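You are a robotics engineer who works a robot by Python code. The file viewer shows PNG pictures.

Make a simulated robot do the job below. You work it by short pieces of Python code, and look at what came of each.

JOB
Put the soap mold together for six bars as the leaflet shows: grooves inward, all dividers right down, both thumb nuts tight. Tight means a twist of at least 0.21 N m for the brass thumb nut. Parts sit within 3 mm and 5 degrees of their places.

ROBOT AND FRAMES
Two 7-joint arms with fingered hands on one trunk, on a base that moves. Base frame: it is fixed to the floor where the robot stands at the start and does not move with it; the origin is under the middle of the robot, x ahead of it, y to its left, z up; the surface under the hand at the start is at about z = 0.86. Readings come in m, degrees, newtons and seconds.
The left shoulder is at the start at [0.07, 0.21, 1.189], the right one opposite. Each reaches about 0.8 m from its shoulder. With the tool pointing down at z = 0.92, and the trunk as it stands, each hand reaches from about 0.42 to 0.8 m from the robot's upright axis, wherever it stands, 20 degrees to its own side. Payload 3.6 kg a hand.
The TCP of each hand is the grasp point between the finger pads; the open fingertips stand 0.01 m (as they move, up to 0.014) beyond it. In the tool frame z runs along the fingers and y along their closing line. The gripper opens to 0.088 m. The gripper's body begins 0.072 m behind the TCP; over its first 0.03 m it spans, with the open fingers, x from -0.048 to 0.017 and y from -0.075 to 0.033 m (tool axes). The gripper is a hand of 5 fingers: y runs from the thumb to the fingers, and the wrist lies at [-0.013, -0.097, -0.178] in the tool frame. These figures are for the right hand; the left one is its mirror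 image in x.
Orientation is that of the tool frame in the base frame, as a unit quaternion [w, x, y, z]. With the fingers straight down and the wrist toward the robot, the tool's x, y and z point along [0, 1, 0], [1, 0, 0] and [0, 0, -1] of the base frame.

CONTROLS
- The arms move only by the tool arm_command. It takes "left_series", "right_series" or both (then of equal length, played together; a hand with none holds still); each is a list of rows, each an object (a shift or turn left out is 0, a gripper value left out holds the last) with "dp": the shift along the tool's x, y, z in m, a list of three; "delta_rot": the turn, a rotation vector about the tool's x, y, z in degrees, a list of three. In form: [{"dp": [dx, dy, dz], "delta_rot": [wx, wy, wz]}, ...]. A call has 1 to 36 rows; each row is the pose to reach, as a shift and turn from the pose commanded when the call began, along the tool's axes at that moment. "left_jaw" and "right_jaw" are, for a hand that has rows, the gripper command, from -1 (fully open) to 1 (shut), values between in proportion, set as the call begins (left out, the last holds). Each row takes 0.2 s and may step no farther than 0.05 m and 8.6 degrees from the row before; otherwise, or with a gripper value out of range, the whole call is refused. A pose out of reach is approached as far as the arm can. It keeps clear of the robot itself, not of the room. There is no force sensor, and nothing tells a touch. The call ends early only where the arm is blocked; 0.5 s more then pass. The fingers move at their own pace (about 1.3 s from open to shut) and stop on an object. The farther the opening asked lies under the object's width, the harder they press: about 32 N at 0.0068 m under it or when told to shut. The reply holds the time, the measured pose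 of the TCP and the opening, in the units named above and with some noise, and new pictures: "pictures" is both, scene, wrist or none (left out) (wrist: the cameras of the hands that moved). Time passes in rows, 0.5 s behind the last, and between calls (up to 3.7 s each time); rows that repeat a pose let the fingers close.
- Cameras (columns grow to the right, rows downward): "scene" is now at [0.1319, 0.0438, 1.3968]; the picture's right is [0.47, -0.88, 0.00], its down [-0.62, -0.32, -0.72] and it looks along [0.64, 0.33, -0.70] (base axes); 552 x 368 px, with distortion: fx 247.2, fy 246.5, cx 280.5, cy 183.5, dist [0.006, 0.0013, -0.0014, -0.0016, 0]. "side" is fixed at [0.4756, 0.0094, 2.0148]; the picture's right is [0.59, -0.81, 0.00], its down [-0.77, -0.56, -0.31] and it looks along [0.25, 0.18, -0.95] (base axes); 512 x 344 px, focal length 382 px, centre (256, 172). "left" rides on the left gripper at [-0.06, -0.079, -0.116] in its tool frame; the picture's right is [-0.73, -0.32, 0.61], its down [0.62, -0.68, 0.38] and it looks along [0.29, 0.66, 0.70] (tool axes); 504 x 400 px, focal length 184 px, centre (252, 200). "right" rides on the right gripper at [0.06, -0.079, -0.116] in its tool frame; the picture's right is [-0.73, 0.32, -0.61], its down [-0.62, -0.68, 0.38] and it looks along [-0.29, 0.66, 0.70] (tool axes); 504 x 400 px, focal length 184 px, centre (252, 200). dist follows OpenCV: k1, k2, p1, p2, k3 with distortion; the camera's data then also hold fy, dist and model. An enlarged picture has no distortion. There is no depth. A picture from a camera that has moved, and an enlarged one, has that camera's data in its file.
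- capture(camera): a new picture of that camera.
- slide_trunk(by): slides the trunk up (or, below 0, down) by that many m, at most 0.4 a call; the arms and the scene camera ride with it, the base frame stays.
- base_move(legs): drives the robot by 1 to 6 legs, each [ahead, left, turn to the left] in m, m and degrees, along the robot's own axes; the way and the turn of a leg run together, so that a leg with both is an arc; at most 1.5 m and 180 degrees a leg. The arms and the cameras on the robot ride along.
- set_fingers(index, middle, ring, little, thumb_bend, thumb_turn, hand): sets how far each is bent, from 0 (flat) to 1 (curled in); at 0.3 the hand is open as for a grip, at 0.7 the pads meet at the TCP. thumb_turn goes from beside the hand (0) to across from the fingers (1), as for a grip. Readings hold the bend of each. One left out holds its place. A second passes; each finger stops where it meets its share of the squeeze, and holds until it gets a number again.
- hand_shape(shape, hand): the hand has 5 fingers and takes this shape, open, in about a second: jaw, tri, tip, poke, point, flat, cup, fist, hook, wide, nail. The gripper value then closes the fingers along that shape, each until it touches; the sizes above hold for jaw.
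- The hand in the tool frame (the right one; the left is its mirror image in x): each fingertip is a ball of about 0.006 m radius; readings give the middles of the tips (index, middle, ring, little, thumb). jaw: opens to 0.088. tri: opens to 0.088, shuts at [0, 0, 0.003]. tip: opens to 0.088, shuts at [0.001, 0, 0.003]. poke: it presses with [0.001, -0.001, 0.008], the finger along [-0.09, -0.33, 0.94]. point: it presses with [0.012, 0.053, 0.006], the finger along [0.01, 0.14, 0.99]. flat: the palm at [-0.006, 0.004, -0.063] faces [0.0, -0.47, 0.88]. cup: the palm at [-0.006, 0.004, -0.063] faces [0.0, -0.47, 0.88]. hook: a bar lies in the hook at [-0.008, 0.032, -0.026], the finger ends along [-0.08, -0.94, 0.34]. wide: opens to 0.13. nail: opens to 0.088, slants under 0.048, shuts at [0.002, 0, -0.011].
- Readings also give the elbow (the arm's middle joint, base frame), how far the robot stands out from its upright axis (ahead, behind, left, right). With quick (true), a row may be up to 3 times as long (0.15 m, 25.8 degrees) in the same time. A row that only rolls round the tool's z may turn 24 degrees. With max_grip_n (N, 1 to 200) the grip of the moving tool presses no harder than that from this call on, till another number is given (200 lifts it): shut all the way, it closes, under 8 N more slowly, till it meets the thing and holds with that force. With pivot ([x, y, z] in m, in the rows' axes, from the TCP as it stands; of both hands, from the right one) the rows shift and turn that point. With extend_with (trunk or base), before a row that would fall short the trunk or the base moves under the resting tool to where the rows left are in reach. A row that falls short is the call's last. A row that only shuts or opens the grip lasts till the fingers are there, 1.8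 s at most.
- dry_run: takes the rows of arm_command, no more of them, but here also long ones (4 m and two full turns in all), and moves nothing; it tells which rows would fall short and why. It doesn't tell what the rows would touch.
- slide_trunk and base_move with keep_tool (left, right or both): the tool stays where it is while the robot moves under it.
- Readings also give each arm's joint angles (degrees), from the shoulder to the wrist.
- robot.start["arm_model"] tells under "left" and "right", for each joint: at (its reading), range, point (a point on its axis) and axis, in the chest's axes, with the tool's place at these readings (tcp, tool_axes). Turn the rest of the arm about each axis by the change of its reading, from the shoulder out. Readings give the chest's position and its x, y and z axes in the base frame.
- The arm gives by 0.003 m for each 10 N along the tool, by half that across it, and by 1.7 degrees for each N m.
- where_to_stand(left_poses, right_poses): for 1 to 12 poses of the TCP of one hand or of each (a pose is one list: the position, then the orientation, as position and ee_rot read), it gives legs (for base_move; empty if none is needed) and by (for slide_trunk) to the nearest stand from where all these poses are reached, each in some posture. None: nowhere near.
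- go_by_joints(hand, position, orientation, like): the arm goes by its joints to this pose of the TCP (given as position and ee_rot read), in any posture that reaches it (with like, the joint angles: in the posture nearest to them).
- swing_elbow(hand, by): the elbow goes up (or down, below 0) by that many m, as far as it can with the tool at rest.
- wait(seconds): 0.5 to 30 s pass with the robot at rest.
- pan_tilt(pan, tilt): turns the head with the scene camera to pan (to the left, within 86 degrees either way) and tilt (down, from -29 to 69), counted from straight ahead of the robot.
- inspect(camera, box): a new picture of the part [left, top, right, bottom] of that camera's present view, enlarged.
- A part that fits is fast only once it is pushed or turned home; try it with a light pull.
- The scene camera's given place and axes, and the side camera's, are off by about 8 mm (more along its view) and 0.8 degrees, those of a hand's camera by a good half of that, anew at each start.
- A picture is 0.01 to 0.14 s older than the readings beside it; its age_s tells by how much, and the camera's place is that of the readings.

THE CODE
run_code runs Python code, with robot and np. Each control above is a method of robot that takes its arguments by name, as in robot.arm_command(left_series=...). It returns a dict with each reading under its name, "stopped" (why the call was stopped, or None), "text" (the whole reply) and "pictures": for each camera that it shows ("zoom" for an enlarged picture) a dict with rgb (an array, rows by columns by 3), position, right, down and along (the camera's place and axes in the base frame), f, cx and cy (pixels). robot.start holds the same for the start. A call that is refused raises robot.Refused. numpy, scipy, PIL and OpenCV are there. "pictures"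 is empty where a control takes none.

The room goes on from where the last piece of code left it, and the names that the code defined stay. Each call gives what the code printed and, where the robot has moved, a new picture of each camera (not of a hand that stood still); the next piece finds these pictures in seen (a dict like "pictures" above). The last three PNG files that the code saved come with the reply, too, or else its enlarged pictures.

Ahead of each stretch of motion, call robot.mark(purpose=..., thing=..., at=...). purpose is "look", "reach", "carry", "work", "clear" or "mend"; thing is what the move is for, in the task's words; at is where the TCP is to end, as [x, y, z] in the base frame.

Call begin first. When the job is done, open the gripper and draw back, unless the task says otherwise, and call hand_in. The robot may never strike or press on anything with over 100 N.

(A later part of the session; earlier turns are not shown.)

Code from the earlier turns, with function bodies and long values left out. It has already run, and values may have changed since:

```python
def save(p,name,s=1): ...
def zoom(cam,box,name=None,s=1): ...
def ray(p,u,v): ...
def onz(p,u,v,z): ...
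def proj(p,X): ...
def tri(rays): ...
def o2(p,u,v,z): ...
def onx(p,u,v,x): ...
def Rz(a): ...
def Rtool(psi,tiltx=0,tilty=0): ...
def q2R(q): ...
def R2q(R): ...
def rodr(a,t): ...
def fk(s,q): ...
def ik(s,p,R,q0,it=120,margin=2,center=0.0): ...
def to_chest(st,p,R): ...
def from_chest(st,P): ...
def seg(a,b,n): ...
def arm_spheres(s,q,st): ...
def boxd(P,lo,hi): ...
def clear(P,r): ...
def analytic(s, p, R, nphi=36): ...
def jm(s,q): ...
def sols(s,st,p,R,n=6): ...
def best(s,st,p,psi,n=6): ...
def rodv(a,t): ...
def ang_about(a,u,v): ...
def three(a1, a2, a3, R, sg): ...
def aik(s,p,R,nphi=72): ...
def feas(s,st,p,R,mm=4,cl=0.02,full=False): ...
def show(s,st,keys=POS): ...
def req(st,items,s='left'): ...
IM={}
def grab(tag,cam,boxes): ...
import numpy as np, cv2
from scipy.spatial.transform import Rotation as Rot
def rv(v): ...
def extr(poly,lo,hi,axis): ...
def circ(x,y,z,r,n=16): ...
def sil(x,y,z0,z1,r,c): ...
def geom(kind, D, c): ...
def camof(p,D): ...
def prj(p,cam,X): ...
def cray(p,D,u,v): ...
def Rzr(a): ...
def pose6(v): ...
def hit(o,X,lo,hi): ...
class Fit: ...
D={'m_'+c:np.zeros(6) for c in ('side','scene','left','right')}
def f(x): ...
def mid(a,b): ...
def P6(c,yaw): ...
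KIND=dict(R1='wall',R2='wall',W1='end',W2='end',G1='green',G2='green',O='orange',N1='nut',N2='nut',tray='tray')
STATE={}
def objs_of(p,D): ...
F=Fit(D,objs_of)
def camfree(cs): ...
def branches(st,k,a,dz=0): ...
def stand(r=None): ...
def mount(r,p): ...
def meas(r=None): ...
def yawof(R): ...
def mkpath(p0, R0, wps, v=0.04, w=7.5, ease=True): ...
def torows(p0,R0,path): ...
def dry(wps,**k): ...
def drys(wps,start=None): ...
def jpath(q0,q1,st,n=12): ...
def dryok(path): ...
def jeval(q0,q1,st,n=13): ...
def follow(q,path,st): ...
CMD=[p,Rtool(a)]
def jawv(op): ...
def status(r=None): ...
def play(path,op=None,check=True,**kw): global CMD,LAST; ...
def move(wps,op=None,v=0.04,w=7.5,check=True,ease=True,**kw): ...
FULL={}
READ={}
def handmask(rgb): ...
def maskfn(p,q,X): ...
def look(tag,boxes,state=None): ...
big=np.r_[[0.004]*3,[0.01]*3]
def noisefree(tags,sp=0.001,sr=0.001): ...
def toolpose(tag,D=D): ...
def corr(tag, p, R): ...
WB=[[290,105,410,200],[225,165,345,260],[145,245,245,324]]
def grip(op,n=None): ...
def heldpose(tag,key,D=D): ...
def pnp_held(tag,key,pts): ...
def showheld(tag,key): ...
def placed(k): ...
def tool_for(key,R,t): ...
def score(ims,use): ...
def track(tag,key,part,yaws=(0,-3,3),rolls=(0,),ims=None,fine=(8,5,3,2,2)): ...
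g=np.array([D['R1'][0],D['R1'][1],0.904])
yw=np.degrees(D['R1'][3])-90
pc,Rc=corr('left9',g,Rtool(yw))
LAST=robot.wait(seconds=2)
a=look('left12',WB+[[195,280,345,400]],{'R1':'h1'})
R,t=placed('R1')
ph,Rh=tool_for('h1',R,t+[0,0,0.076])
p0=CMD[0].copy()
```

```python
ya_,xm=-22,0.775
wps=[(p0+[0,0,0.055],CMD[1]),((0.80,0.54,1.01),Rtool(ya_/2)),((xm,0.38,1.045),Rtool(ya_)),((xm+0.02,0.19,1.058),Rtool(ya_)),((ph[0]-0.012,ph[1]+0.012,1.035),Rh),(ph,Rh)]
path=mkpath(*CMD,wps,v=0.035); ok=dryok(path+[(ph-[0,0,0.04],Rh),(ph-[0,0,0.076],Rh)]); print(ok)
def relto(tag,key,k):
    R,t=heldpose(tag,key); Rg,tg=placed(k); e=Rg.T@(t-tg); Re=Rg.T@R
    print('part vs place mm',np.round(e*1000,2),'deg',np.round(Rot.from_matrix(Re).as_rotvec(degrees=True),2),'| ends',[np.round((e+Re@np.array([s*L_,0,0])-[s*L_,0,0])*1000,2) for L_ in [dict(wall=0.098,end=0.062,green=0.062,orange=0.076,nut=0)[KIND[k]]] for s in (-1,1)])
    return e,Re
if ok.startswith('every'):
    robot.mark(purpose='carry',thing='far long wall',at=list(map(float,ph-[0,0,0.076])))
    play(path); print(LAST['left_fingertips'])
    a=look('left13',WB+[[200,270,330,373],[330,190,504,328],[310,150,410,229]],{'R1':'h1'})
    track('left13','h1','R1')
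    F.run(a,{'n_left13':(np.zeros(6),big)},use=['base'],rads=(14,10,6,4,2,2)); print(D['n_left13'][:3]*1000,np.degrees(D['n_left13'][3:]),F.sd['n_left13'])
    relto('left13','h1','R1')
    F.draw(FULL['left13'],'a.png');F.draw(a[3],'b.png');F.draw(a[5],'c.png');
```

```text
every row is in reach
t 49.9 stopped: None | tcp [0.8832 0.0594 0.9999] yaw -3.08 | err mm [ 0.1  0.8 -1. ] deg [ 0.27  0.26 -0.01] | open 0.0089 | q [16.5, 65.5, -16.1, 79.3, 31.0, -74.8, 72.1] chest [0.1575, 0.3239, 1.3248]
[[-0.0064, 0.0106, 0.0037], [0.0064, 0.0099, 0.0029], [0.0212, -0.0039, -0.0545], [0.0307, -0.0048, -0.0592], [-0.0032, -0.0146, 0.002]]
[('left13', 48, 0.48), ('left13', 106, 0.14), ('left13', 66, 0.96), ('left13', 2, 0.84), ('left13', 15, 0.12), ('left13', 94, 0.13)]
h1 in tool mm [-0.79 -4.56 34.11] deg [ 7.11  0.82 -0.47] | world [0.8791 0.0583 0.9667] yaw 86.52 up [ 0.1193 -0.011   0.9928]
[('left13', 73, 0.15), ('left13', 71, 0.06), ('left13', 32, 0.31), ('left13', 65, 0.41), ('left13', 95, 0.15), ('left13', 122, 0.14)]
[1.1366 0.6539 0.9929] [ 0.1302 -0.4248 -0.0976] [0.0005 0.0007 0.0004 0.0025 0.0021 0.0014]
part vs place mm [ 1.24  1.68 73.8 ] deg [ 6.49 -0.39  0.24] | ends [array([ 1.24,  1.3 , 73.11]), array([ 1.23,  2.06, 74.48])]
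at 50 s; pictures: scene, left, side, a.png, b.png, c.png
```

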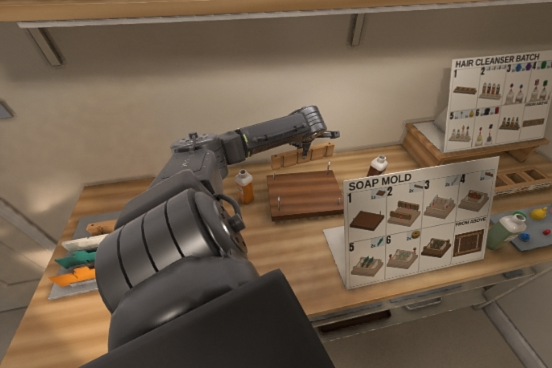

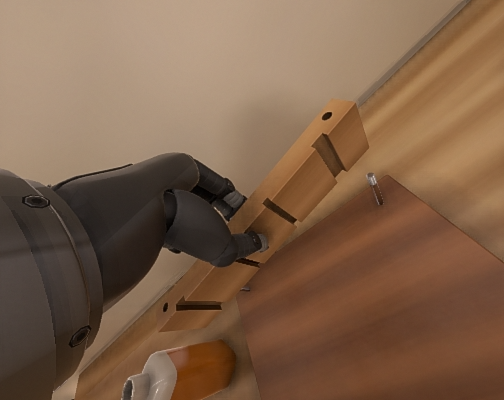

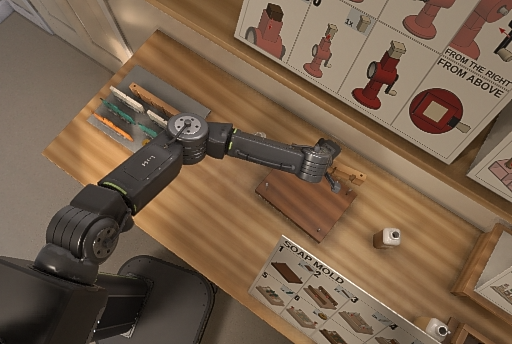

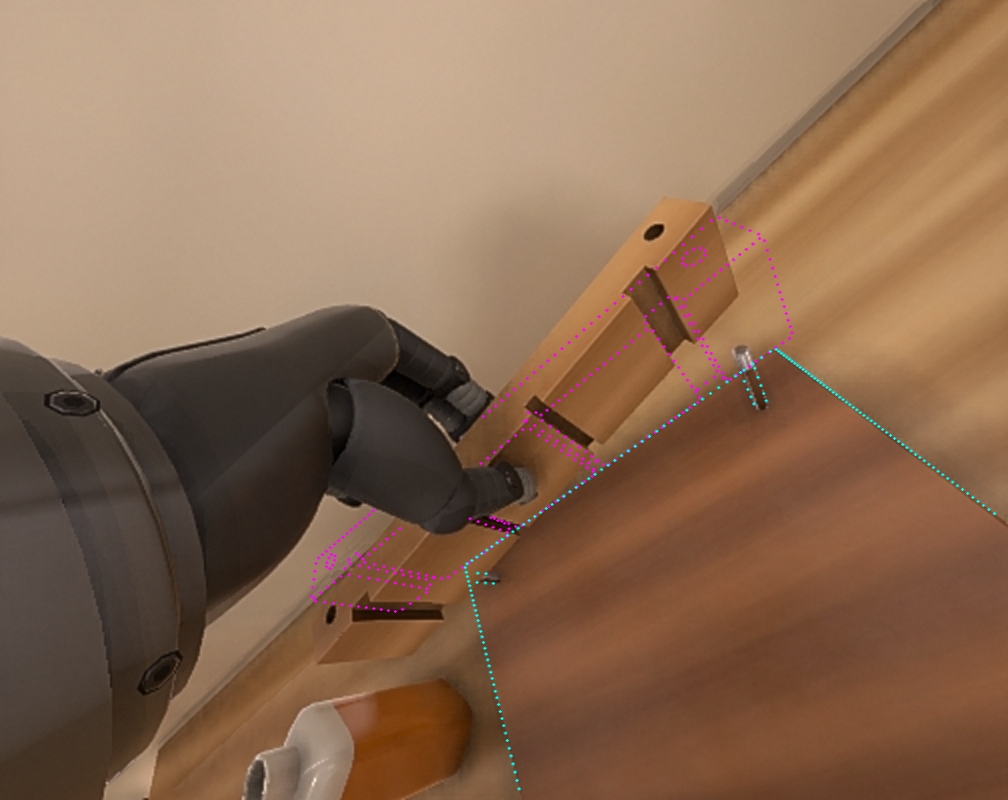

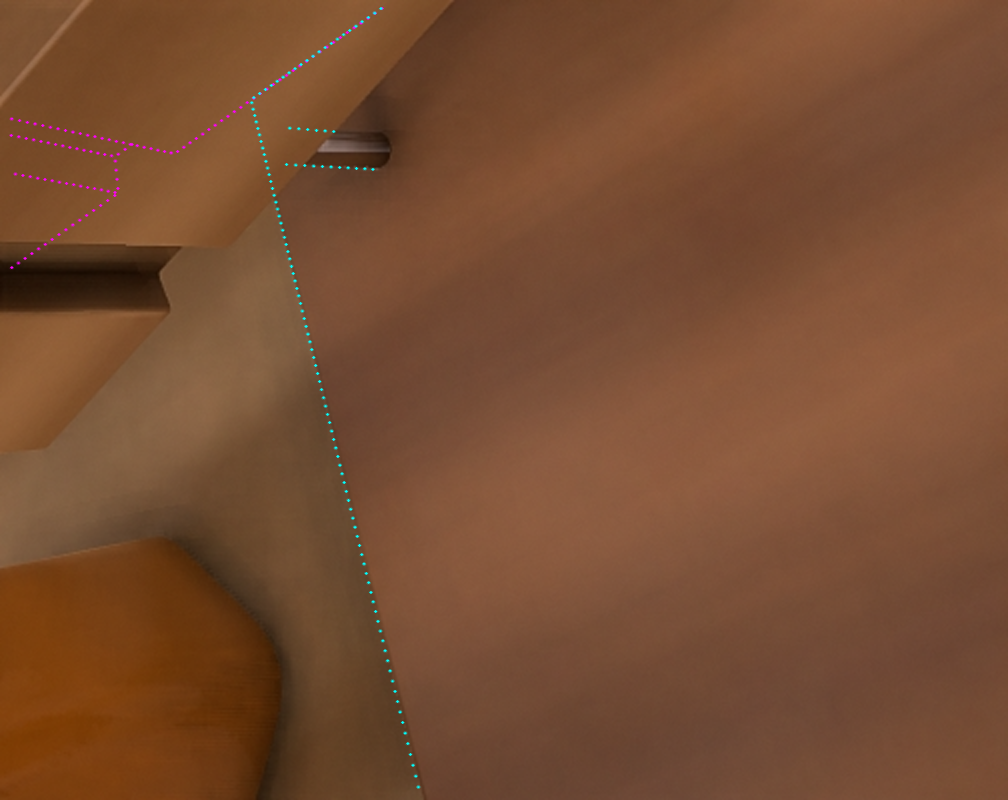

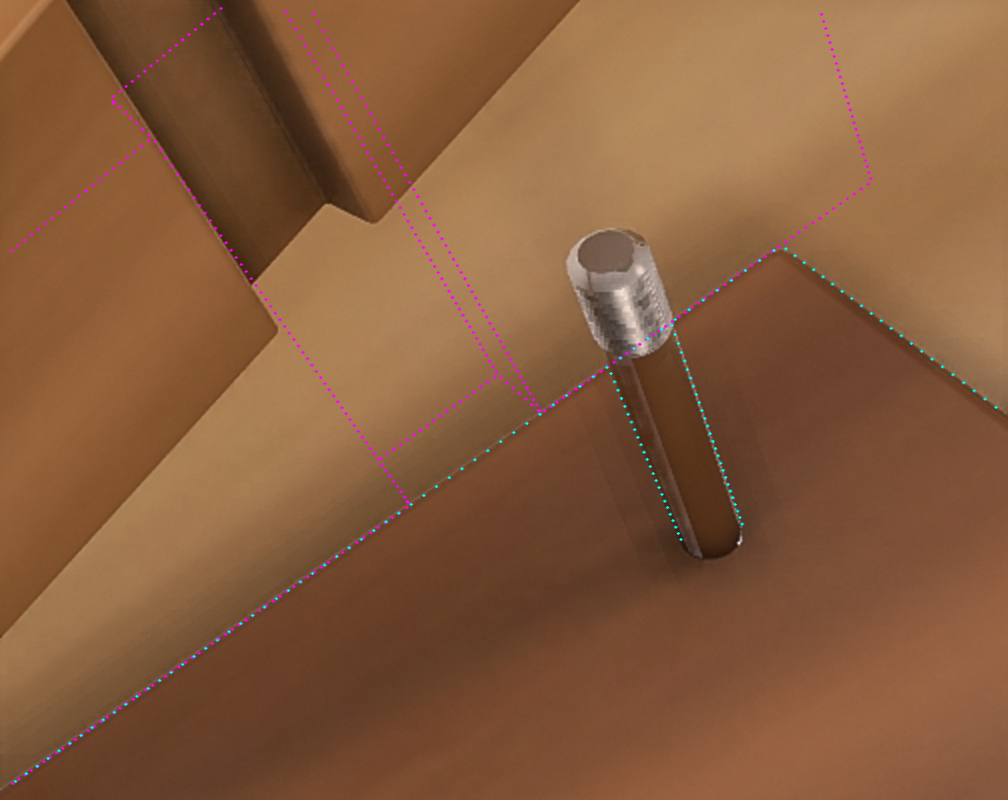

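```python
fp=FULL['left13']
pnp_held('left13','h1',[(fp,(-0.098,-0.002,0.05),654,231),(fp,(0.098,-0.002,0.05),331,614),(fp,(-0.112,0.01,0.05),712,207),(fp,(-0.112,0.01,0),738,294),(fp,(0.112,0.01,0.05),319,663),(fp,(-0.0282,0.01,0),605,430)])
track('left13','h1','R1',yaws=(0,))
F.run(a,{'n_left13':(np.zeros(6),big)},use=['base'],rads=(6,4,2,2)); relto('left13','h1','R1')
F.draw(a[0],'a.png');F.draw(a[1],'b.png'); z=zoom('scene',[225,130,345,215],'c.png',2)
```

```text
pnp rms 1.640355322139659
[('left13', 329, 0.27), ('left13', 322, 0.23), ('left13', 338, 0.35), ('left13', 132, 0.26), ('left13', 0, 0), ('left13', 181, 0.24)]
h1 in tool mm [-2.81 -2.12 33.03] deg [ 1.26  0.22 12.97] | world [0.8822 0.0567 0.9668] yaw 100.07 up [ 0.0097 -0.0158  0.9998]
[('left13', 80, 0.13), ('left13', 69, 0.06), ('left13', 32, 0.31), ('left13', 67, 0.37), ('left13', 95, 0.14), ('left13', 131, 0.14)]
part vs place mm [-0.77 -0.81 74.86] deg [ 0.53 -0.94 13.62] | ends [array([  2.01, -23.89,  73.17]), array([-3.54, 22.26, 76.56])]
at 50 s; pictures: a.png, b.png, c.png
```

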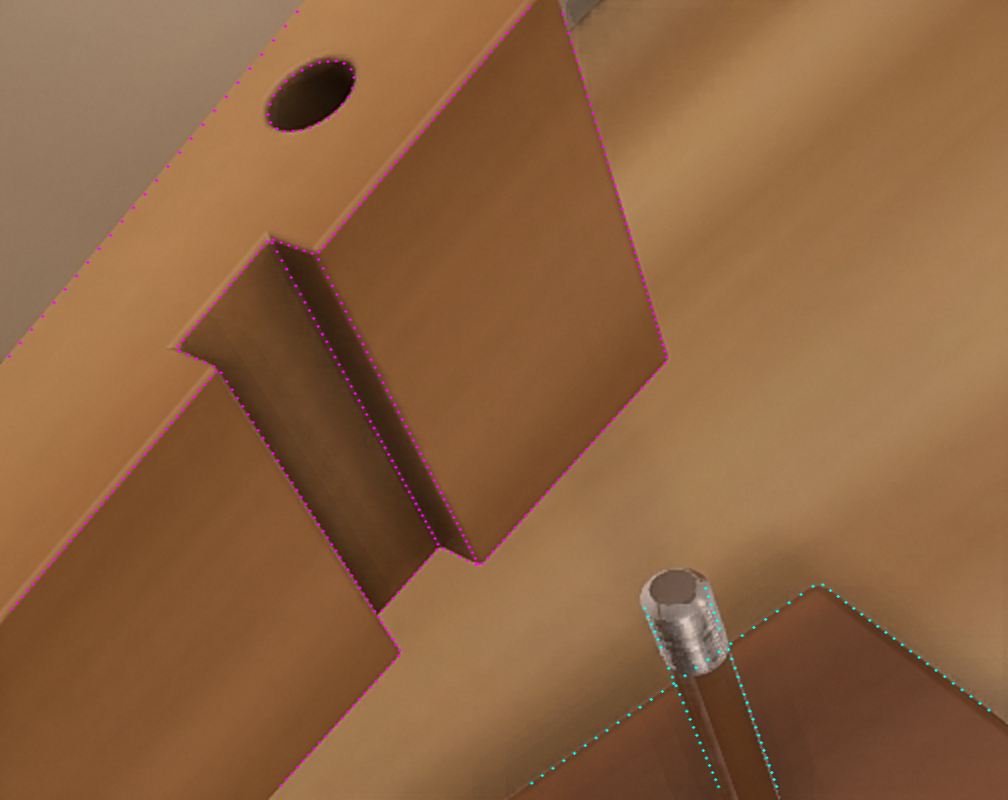

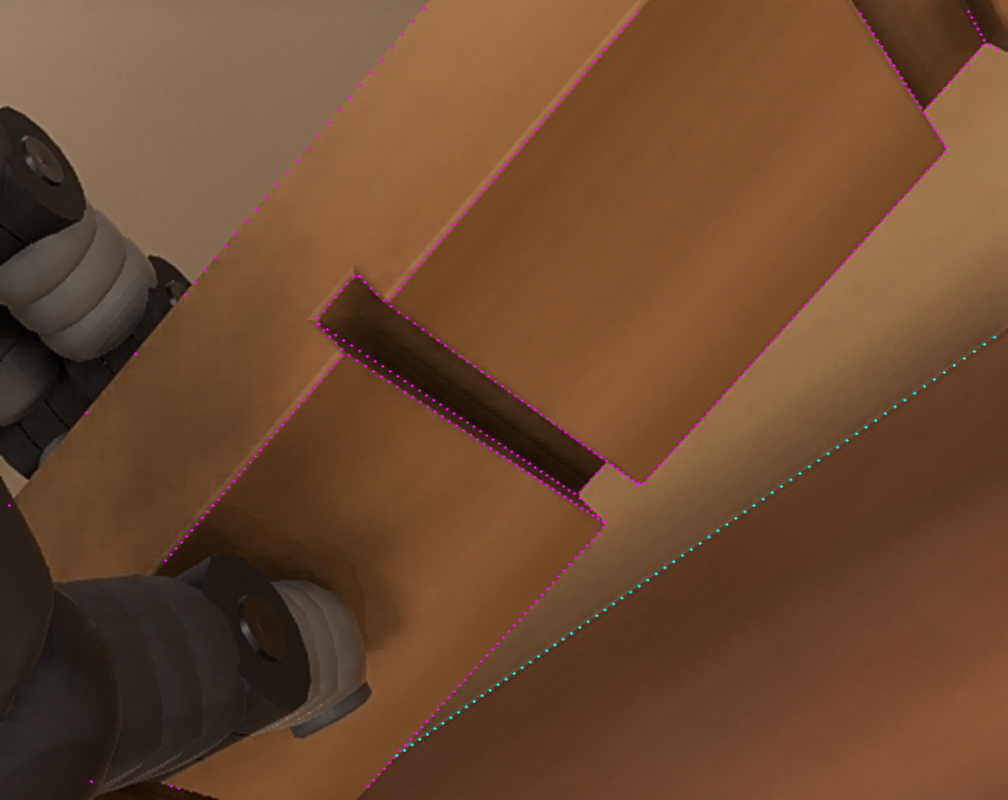

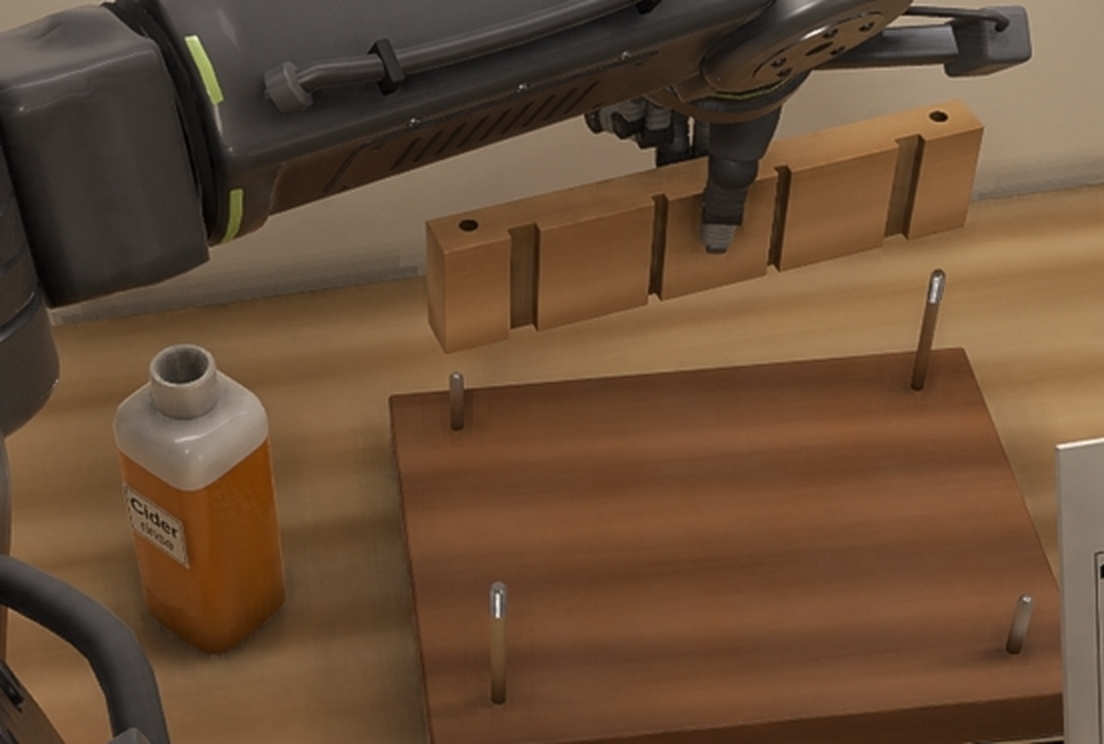

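```python
D['sr'][0]=0.003
def aim(tag,key,k,dz,off=(0,0,0)):
    R,t=placed(k); p,Rt=tool_for(key,R,t+[0,0,dz]+R@np.array(off)); return corr(tag,p,Rt)
pc,Rc=aim('left13','h1','R1',0.071); print(pc-CMD[0],yawof(Rc))
x0=D['h1'].copy()
move([(pc,Rc)],w=4); print(LAST['left_fingertips'])
nsig=np.r_[[0.003]*3,[0.003]*3]
def measure(tag,key,k,state,boxes,use=('base',),yaws=(0,-4,4,-9,9),draw=(0,3,5)):
    a=look(tag,boxes,{**state,k:key}); track(tag,key,k,yaws=yaws)
    F.run(a,{'n_'+tag:(np.zeros(6),nsig)},use=list(use),rads=(12,8,5,3,2,2)); print('view',D['n_'+tag][:3]*1000,np.degrees(D['n_'+tag][3:]))
    e=relto(tag,key,k)
    for i,nm in zip(draw,'abc'): F.draw(a[i],nm+'.png')
    return a
MB=WB+[[200,270,330,373],[330,190,504,328],[310,140,410,219]]
a=measure('left14','h1','R1',{},MB)
```

```text
[-0.0006  0.0009 -0.0039] -16.6802496134872
t 51.3 stopped: None | tcp [0.8822 0.0601 0.998 ] yaw -16.67 | err mm [-0.4  0.6  1. ] deg [0.08 0.13 0.01] | open 0.0078 | q [8.4, 70.3, -13.6, 81.9, 37.3, -62.4, 63.8] chest [0.1575, 0.324, 1.3248]
[[-0.0114, 0.0071, 0.0018], [0.0063, 0.01, 0.0031], [0.0212, -0.0039, -0.0545], [0.0307, -0.0048, -0.0592], [0.0049, -0.0146, 0.0014]]
[('left14', 33, 1.27), ('left14', 22, 0.78), ('left14', 47, 0.63), ('left14', 25, 0.79), ('left14', 0, 0), ('left14', 7, 0.26)]
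h1 in tool mm [-4.58 -3.04 34.92] deg [ 1.47  0.29 14.55] | world [0.8785 0.0547 0.9623] yaw 87.95 up [0.0103 0.0038 0.9999]
[('left14', 26, 0.46), ('left14', 18, 0.74), ('left14', 39, 0.06), ('left14', 116, 0.15), ('left14', 47, 0.2), ('left14', 26, 0.38)]
view [-0.0728  0.674   0.0938] [ 0.0819 -0.095   0.061 ]
part vs place mm [-2.38  2.66 70.24] deg [0.46 0.19 1.45] | ends [array([-2.35,  0.17, 70.56]), array([-2.42,  5.15, 69.92])]
at 51 s; pictures: scene, left, side, a.png, b.png, c.png
```

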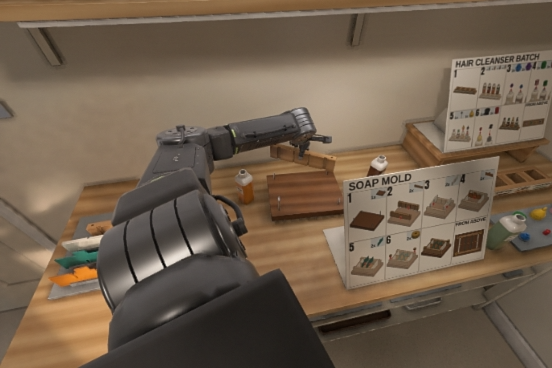

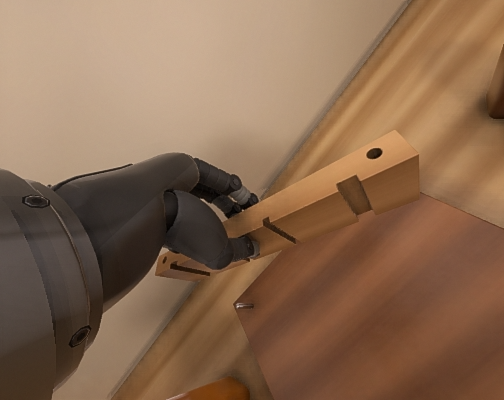

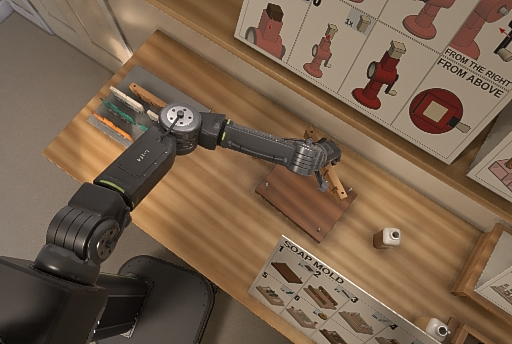

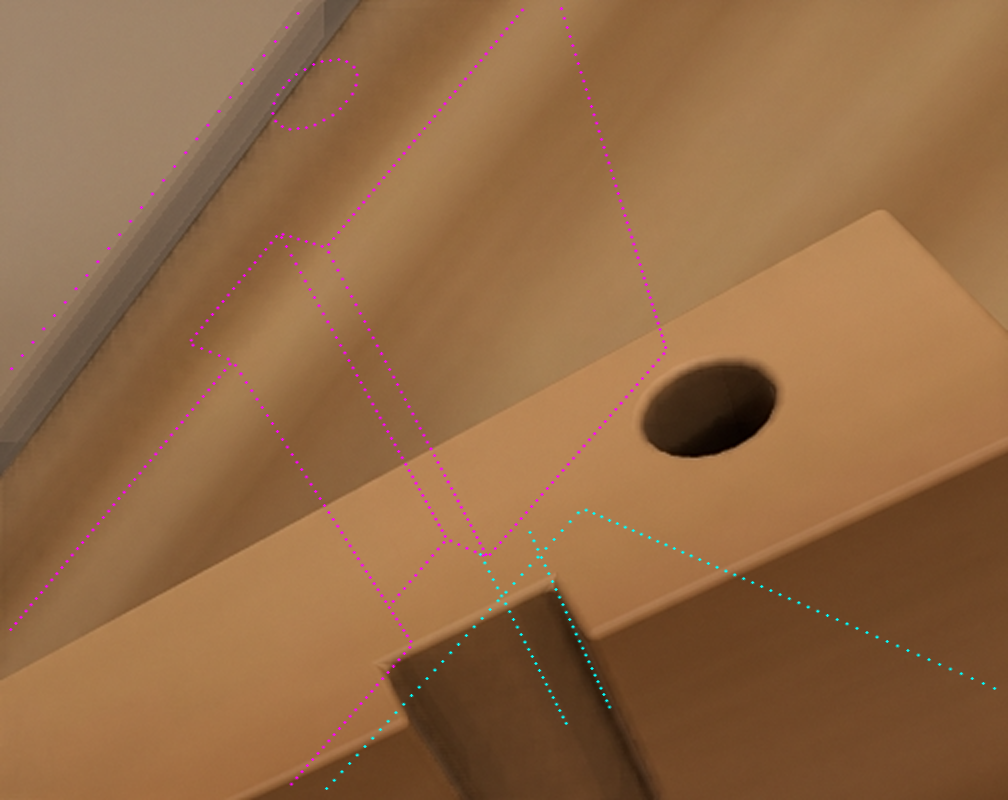

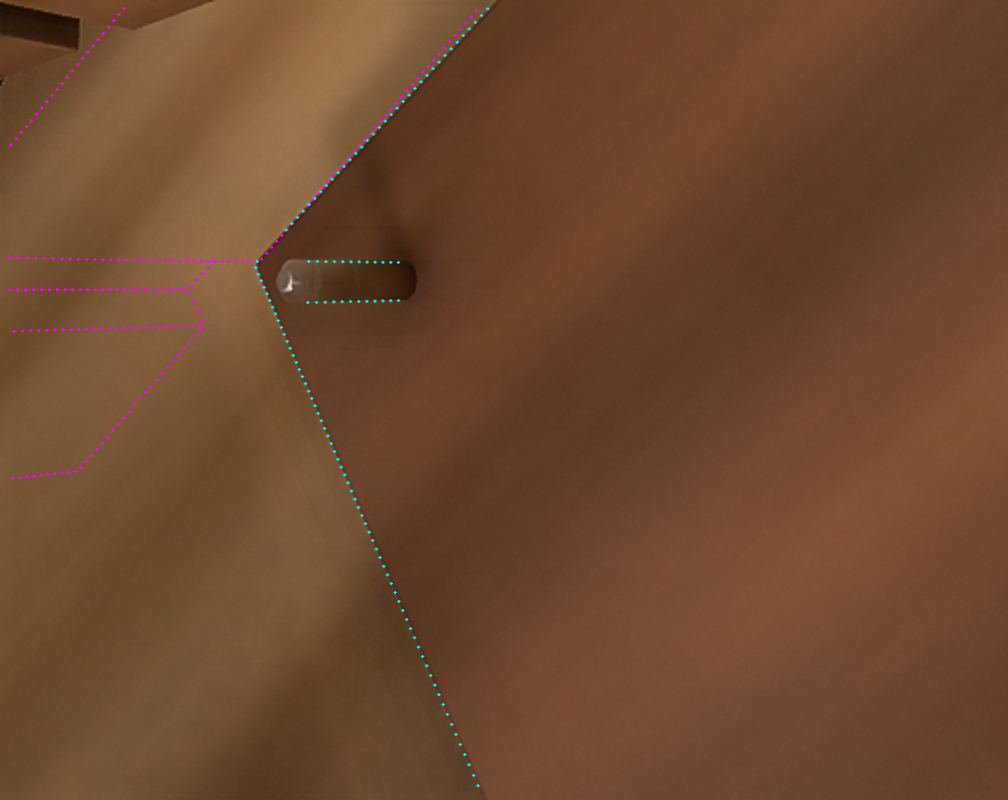

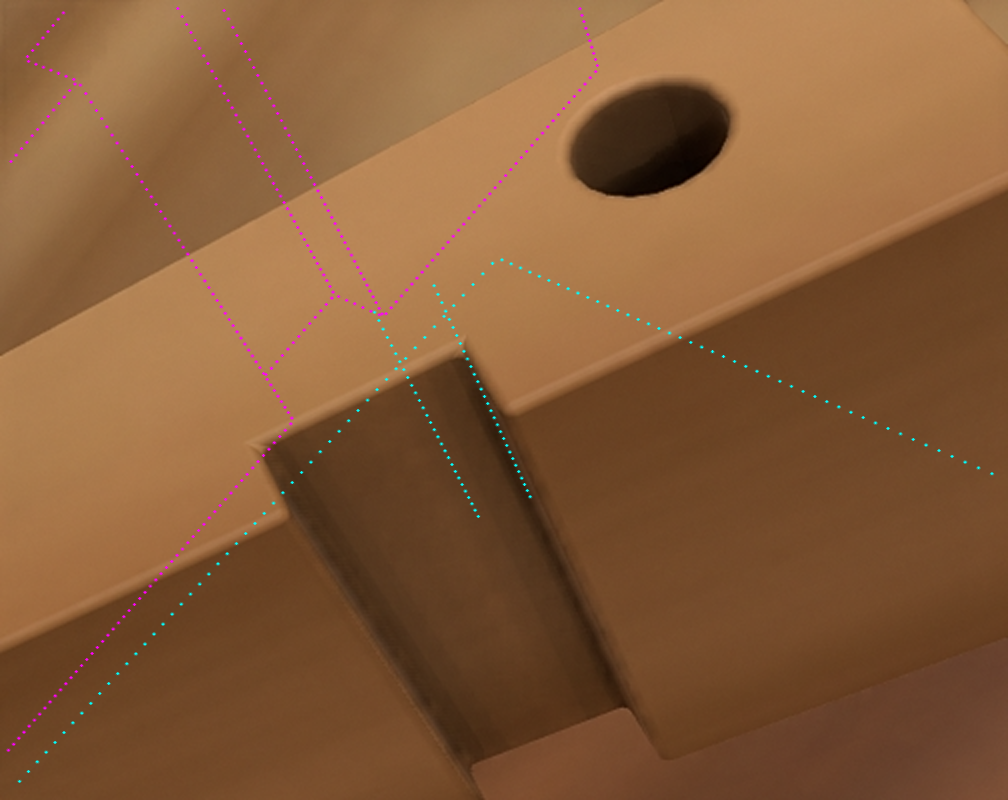

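```python
p=robot.capture(camera='left')['pictures']['left']; print(p['age_s']); save(p,'a.png',2)
print(np.abs(p['rgb'].astype(float)-FULL['left14']['rgb']).mean())
zoom('scene',[245,115,345,182],'b.png',2); zoom('side',[280,115,370,205],'c.png',2)
```

```text
0.024
9.224122023809525
at 51 s; pictures: a.png, b.png, c.png
```

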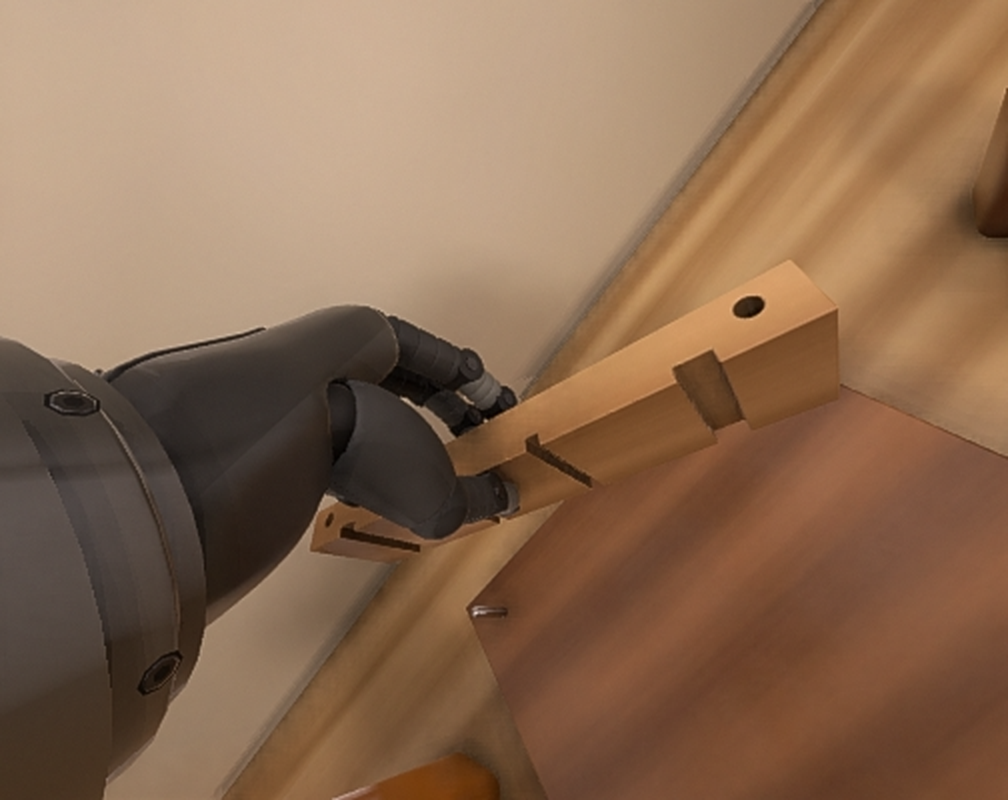

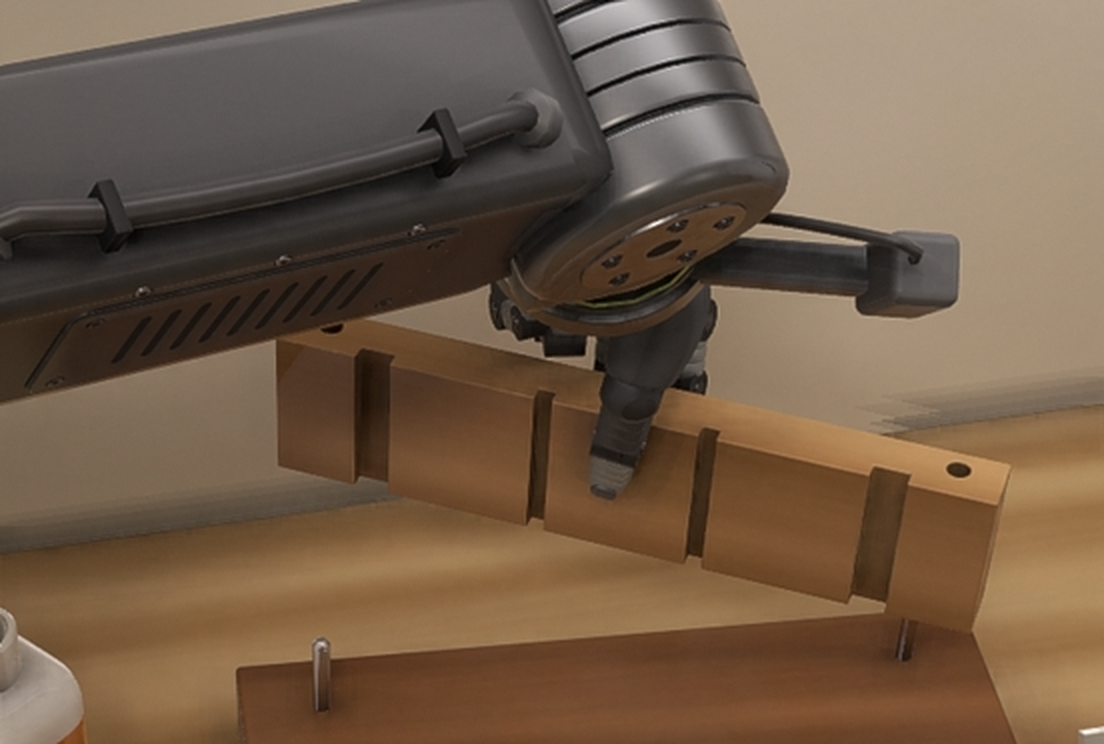

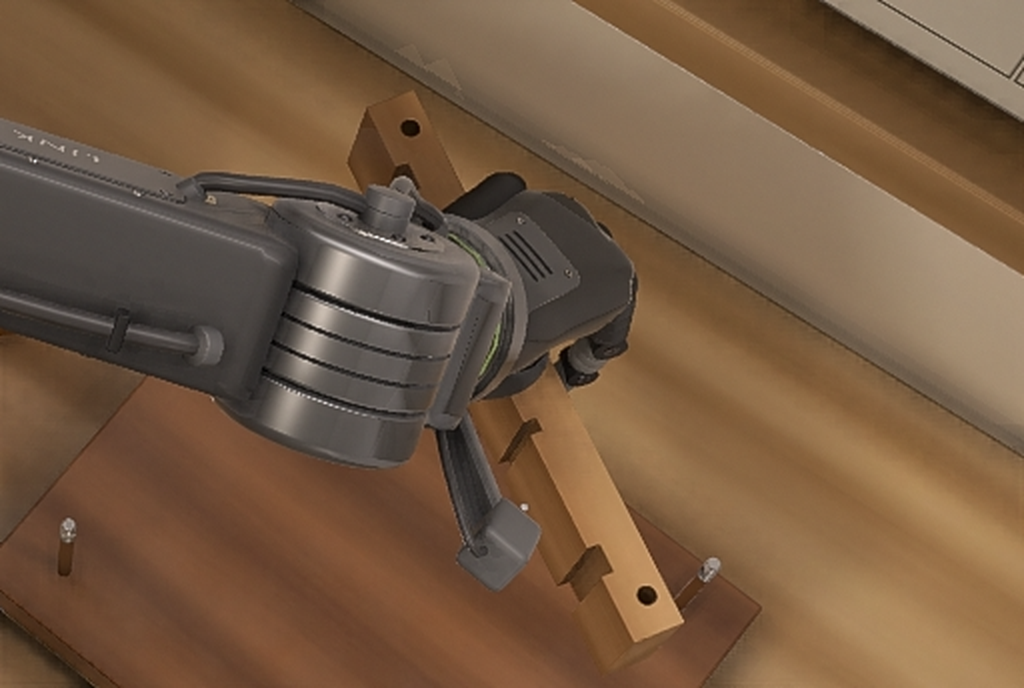

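```python
robot.mark(purpose='mend',thing='far long wall',at=list(map(float,CMD[0])))
play([tuple(CMD)]*3,op=0.015,check=False); print(LAST['left_fingertips'],LAST['left_bend'])
D['h1']=np.array([-0.002,-0.001,0.033,0,0,0.])
a=measure('left15','h1','R1',{},MB,yaws=(0,-4,4,-8,8,-13,13))
```

```text
t 53.0 stopped: None | tcp [0.8823 0.0599 0.9977] yaw -16.67 | err mm [-0.3  0.4  0.7] deg [-0.08  0.15  0.01] | open 0.014 | q [8.6, 70.1, -13.6, 81.7, 37.2, -62.4, 63.6] chest [0.1572, 0.3242, 1.3248]
[[-0.0065, 0.0123, 0.0028], [0.0064, 0.0146, 0.0032], [0.0213, -0.0065, -0.0478], [0.0308, -0.0064, -0.053], [0.0001, -0.0152, 0.0026]] [0.63, 0.62, 0.96, 0.97, 0.64, 1.0]
[('left15', 84, 0.52), ('left15', 66, 0.1), ('left15', 60, 0.45), ('left15', 33, 0.14), ('left15', 4, 0.1), ('left15', 77, 0.14)]
h1 in tool mm [-5.07 -4.87 36.25] deg [ 6.72  2.46 11.86] | world [0.8768 0.0544 0.9606] yaw 85.37 up [0.1074 0.0237 0.9939]
[('left15', 87, 0.26), ('left15', 5, 0.6), ('left15', 43, 0.1), ('left15', 118, 0.21), ('left15', 45, 0.05), ('left15', 96, 0.24)]
view [-0.4407  0.4068  0.527 ] [ 0.0061 -0.0837  0.0158]
part vs place mm [-2.59  3.92 68.48] deg [ 5.98  1.75 -1.15] | ends [array([-2.53,  5.73, 71.57]), array([-2.66,  2.11, 65.39])]
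at 53 s; pictures: scene, left, side, a.png, b.png, c.png
```

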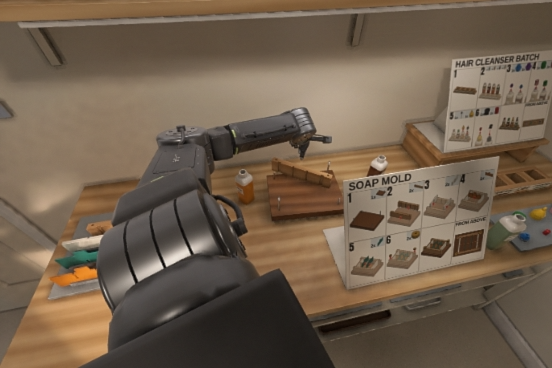

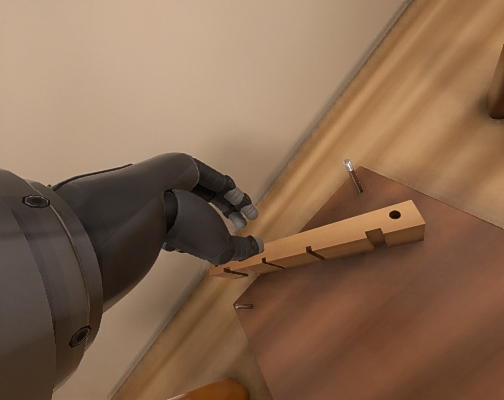

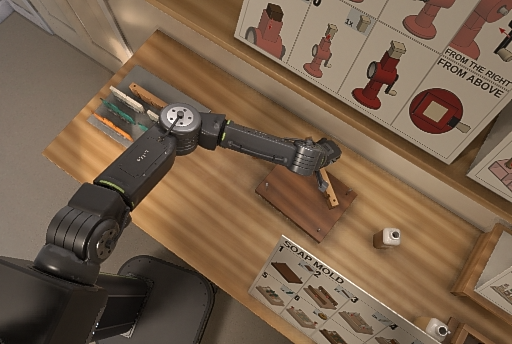

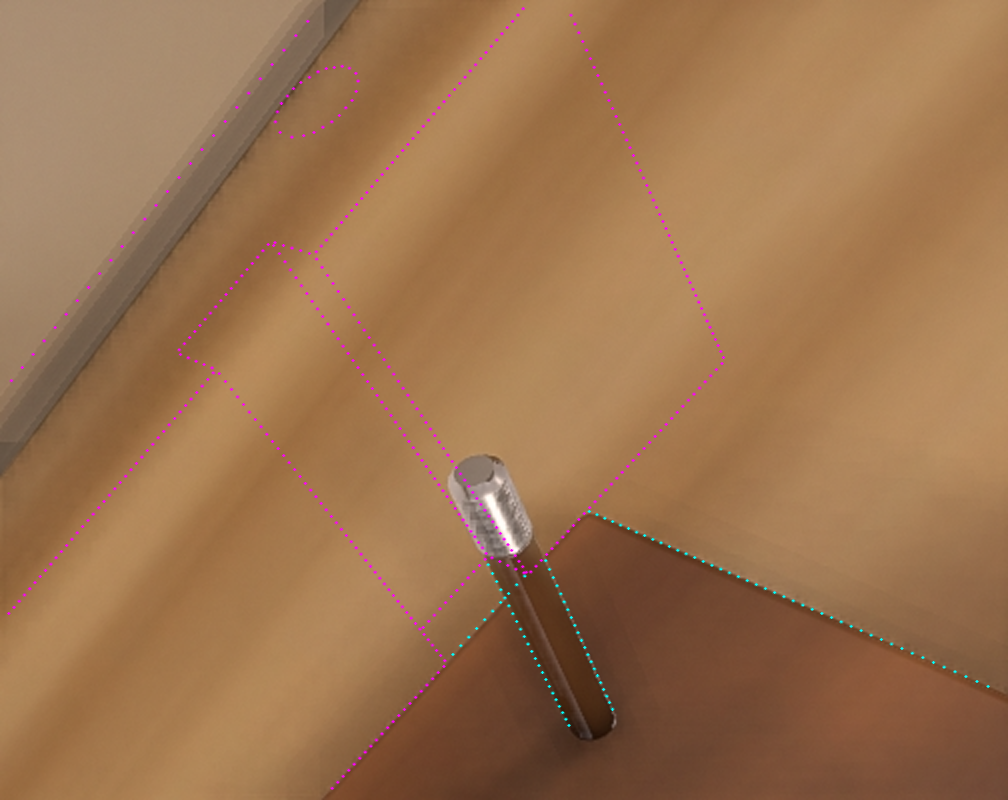

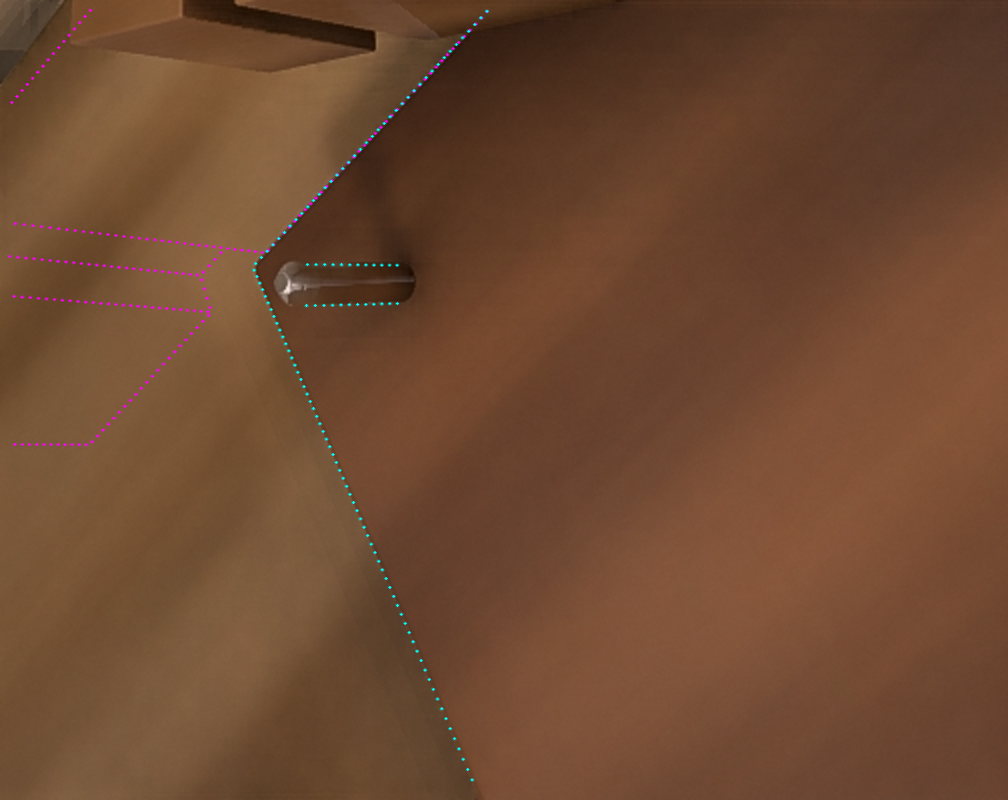

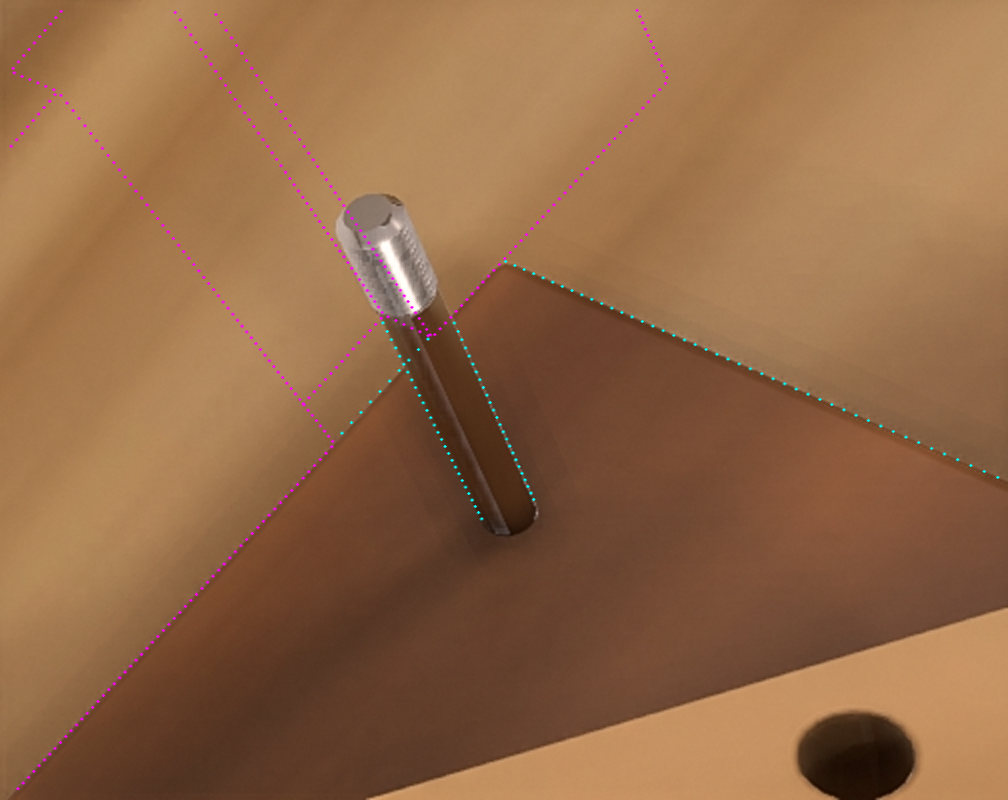

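```python
STATE['left15']={'R1':'gone'}
A_=IM['left12'][1]['rgb'][250:400,0:220]; B_=IM['left15'][1]['rgb'][250:400,0:220]; C_=IM['left10'][1]['rgb'][250:400,0:220]; E_=IM['left7'][1]['rgb'][250:400,0:220]
im=np.vstack([np.hstack([A_,B_]),np.hstack([C_,E_])]); im=np.clip(im*1.6,0,255).astype(np.uint8); save(im,'a.png',2.6)
print(READ['left12']['left_fingertips'][4],READ['left15']['left_fingertips'][4])
zoom('scene',[245,115,345,222],'b.png',2); zs=zoom('side',[265,125,370,230],'c.png',2)
print(LAST['text'])
```

```text
[-0.0008, -0.0149, 0.0018] [0.0001, -0.0152, 0.0026]
time_s: 53.0
left_position: [0.8823, 0.0599, 0.9977]
left_ee_rot: [0.007, 0.802, 0.597, 0.004]
left_opening: 0.014
left_shape: tri
left_bend: [0.63, 0.62, 0.96, 0.97, 0.64, 1.0]
left_fingertips: [[-0.0065, 0.0123, 0.0028], [0.0064, 0.0146, 0.0032], [0.0213, -0.0065, -0.0478], [0.0308, -0.0064, -0.053], [0.0001, -0.0152, 0.0026]]
left_joint angles: [8.6, 70.1, -13.6, 81.7, 37.2, -62.4, 63.6]
left_elbow: [0.6622, 0.3621, 1.2196]
right_position: [0.3448, -0.1084, 1.3263]
right_ee_rot: [-0.001, 0.989, 0.146, -0.001]
right_opening: 0.0875
right_shape: jaw
right_bend: [0.3, 0.3, 0.3, 0.3, 0.3, 0.97]
right_fingertips: [[0.0047, 0.0495, 0.0024], [-0.0093, 0.0498, 0.003], [-0.0229, 0.05, 0.0004], [-0.0362, 0.0484, -0.0162], [0.0003, -0.0495, 0.0013]]
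right_joint angles: [129.0, 12.0, -99.0, 99.7, 90.5, -81.2, 87.6]
right_elbow: [0.0122, -0.0437, 1.5125]
left joints allow a turn about the tool's z of: [90.0, -30.0]
trunk travel left (down, up): [-0.864, 0.076]
robot x, y, heading: [0.1503, 0.326, -73.1]
stands out: [0.535, 0.267, 0.664, 0.298]
chest position: [0.1572, 0.3242, 1.3248]
chest axes: [[0.2925, -0.9563, -0.0023], [0.9563, 0.2925, -0.0019], [0.0025, -0.0016, 1.0]]
head pan, tilt: [61.9, 46.1]
at 53 s; pictures: a.png, b.png, c.png
```

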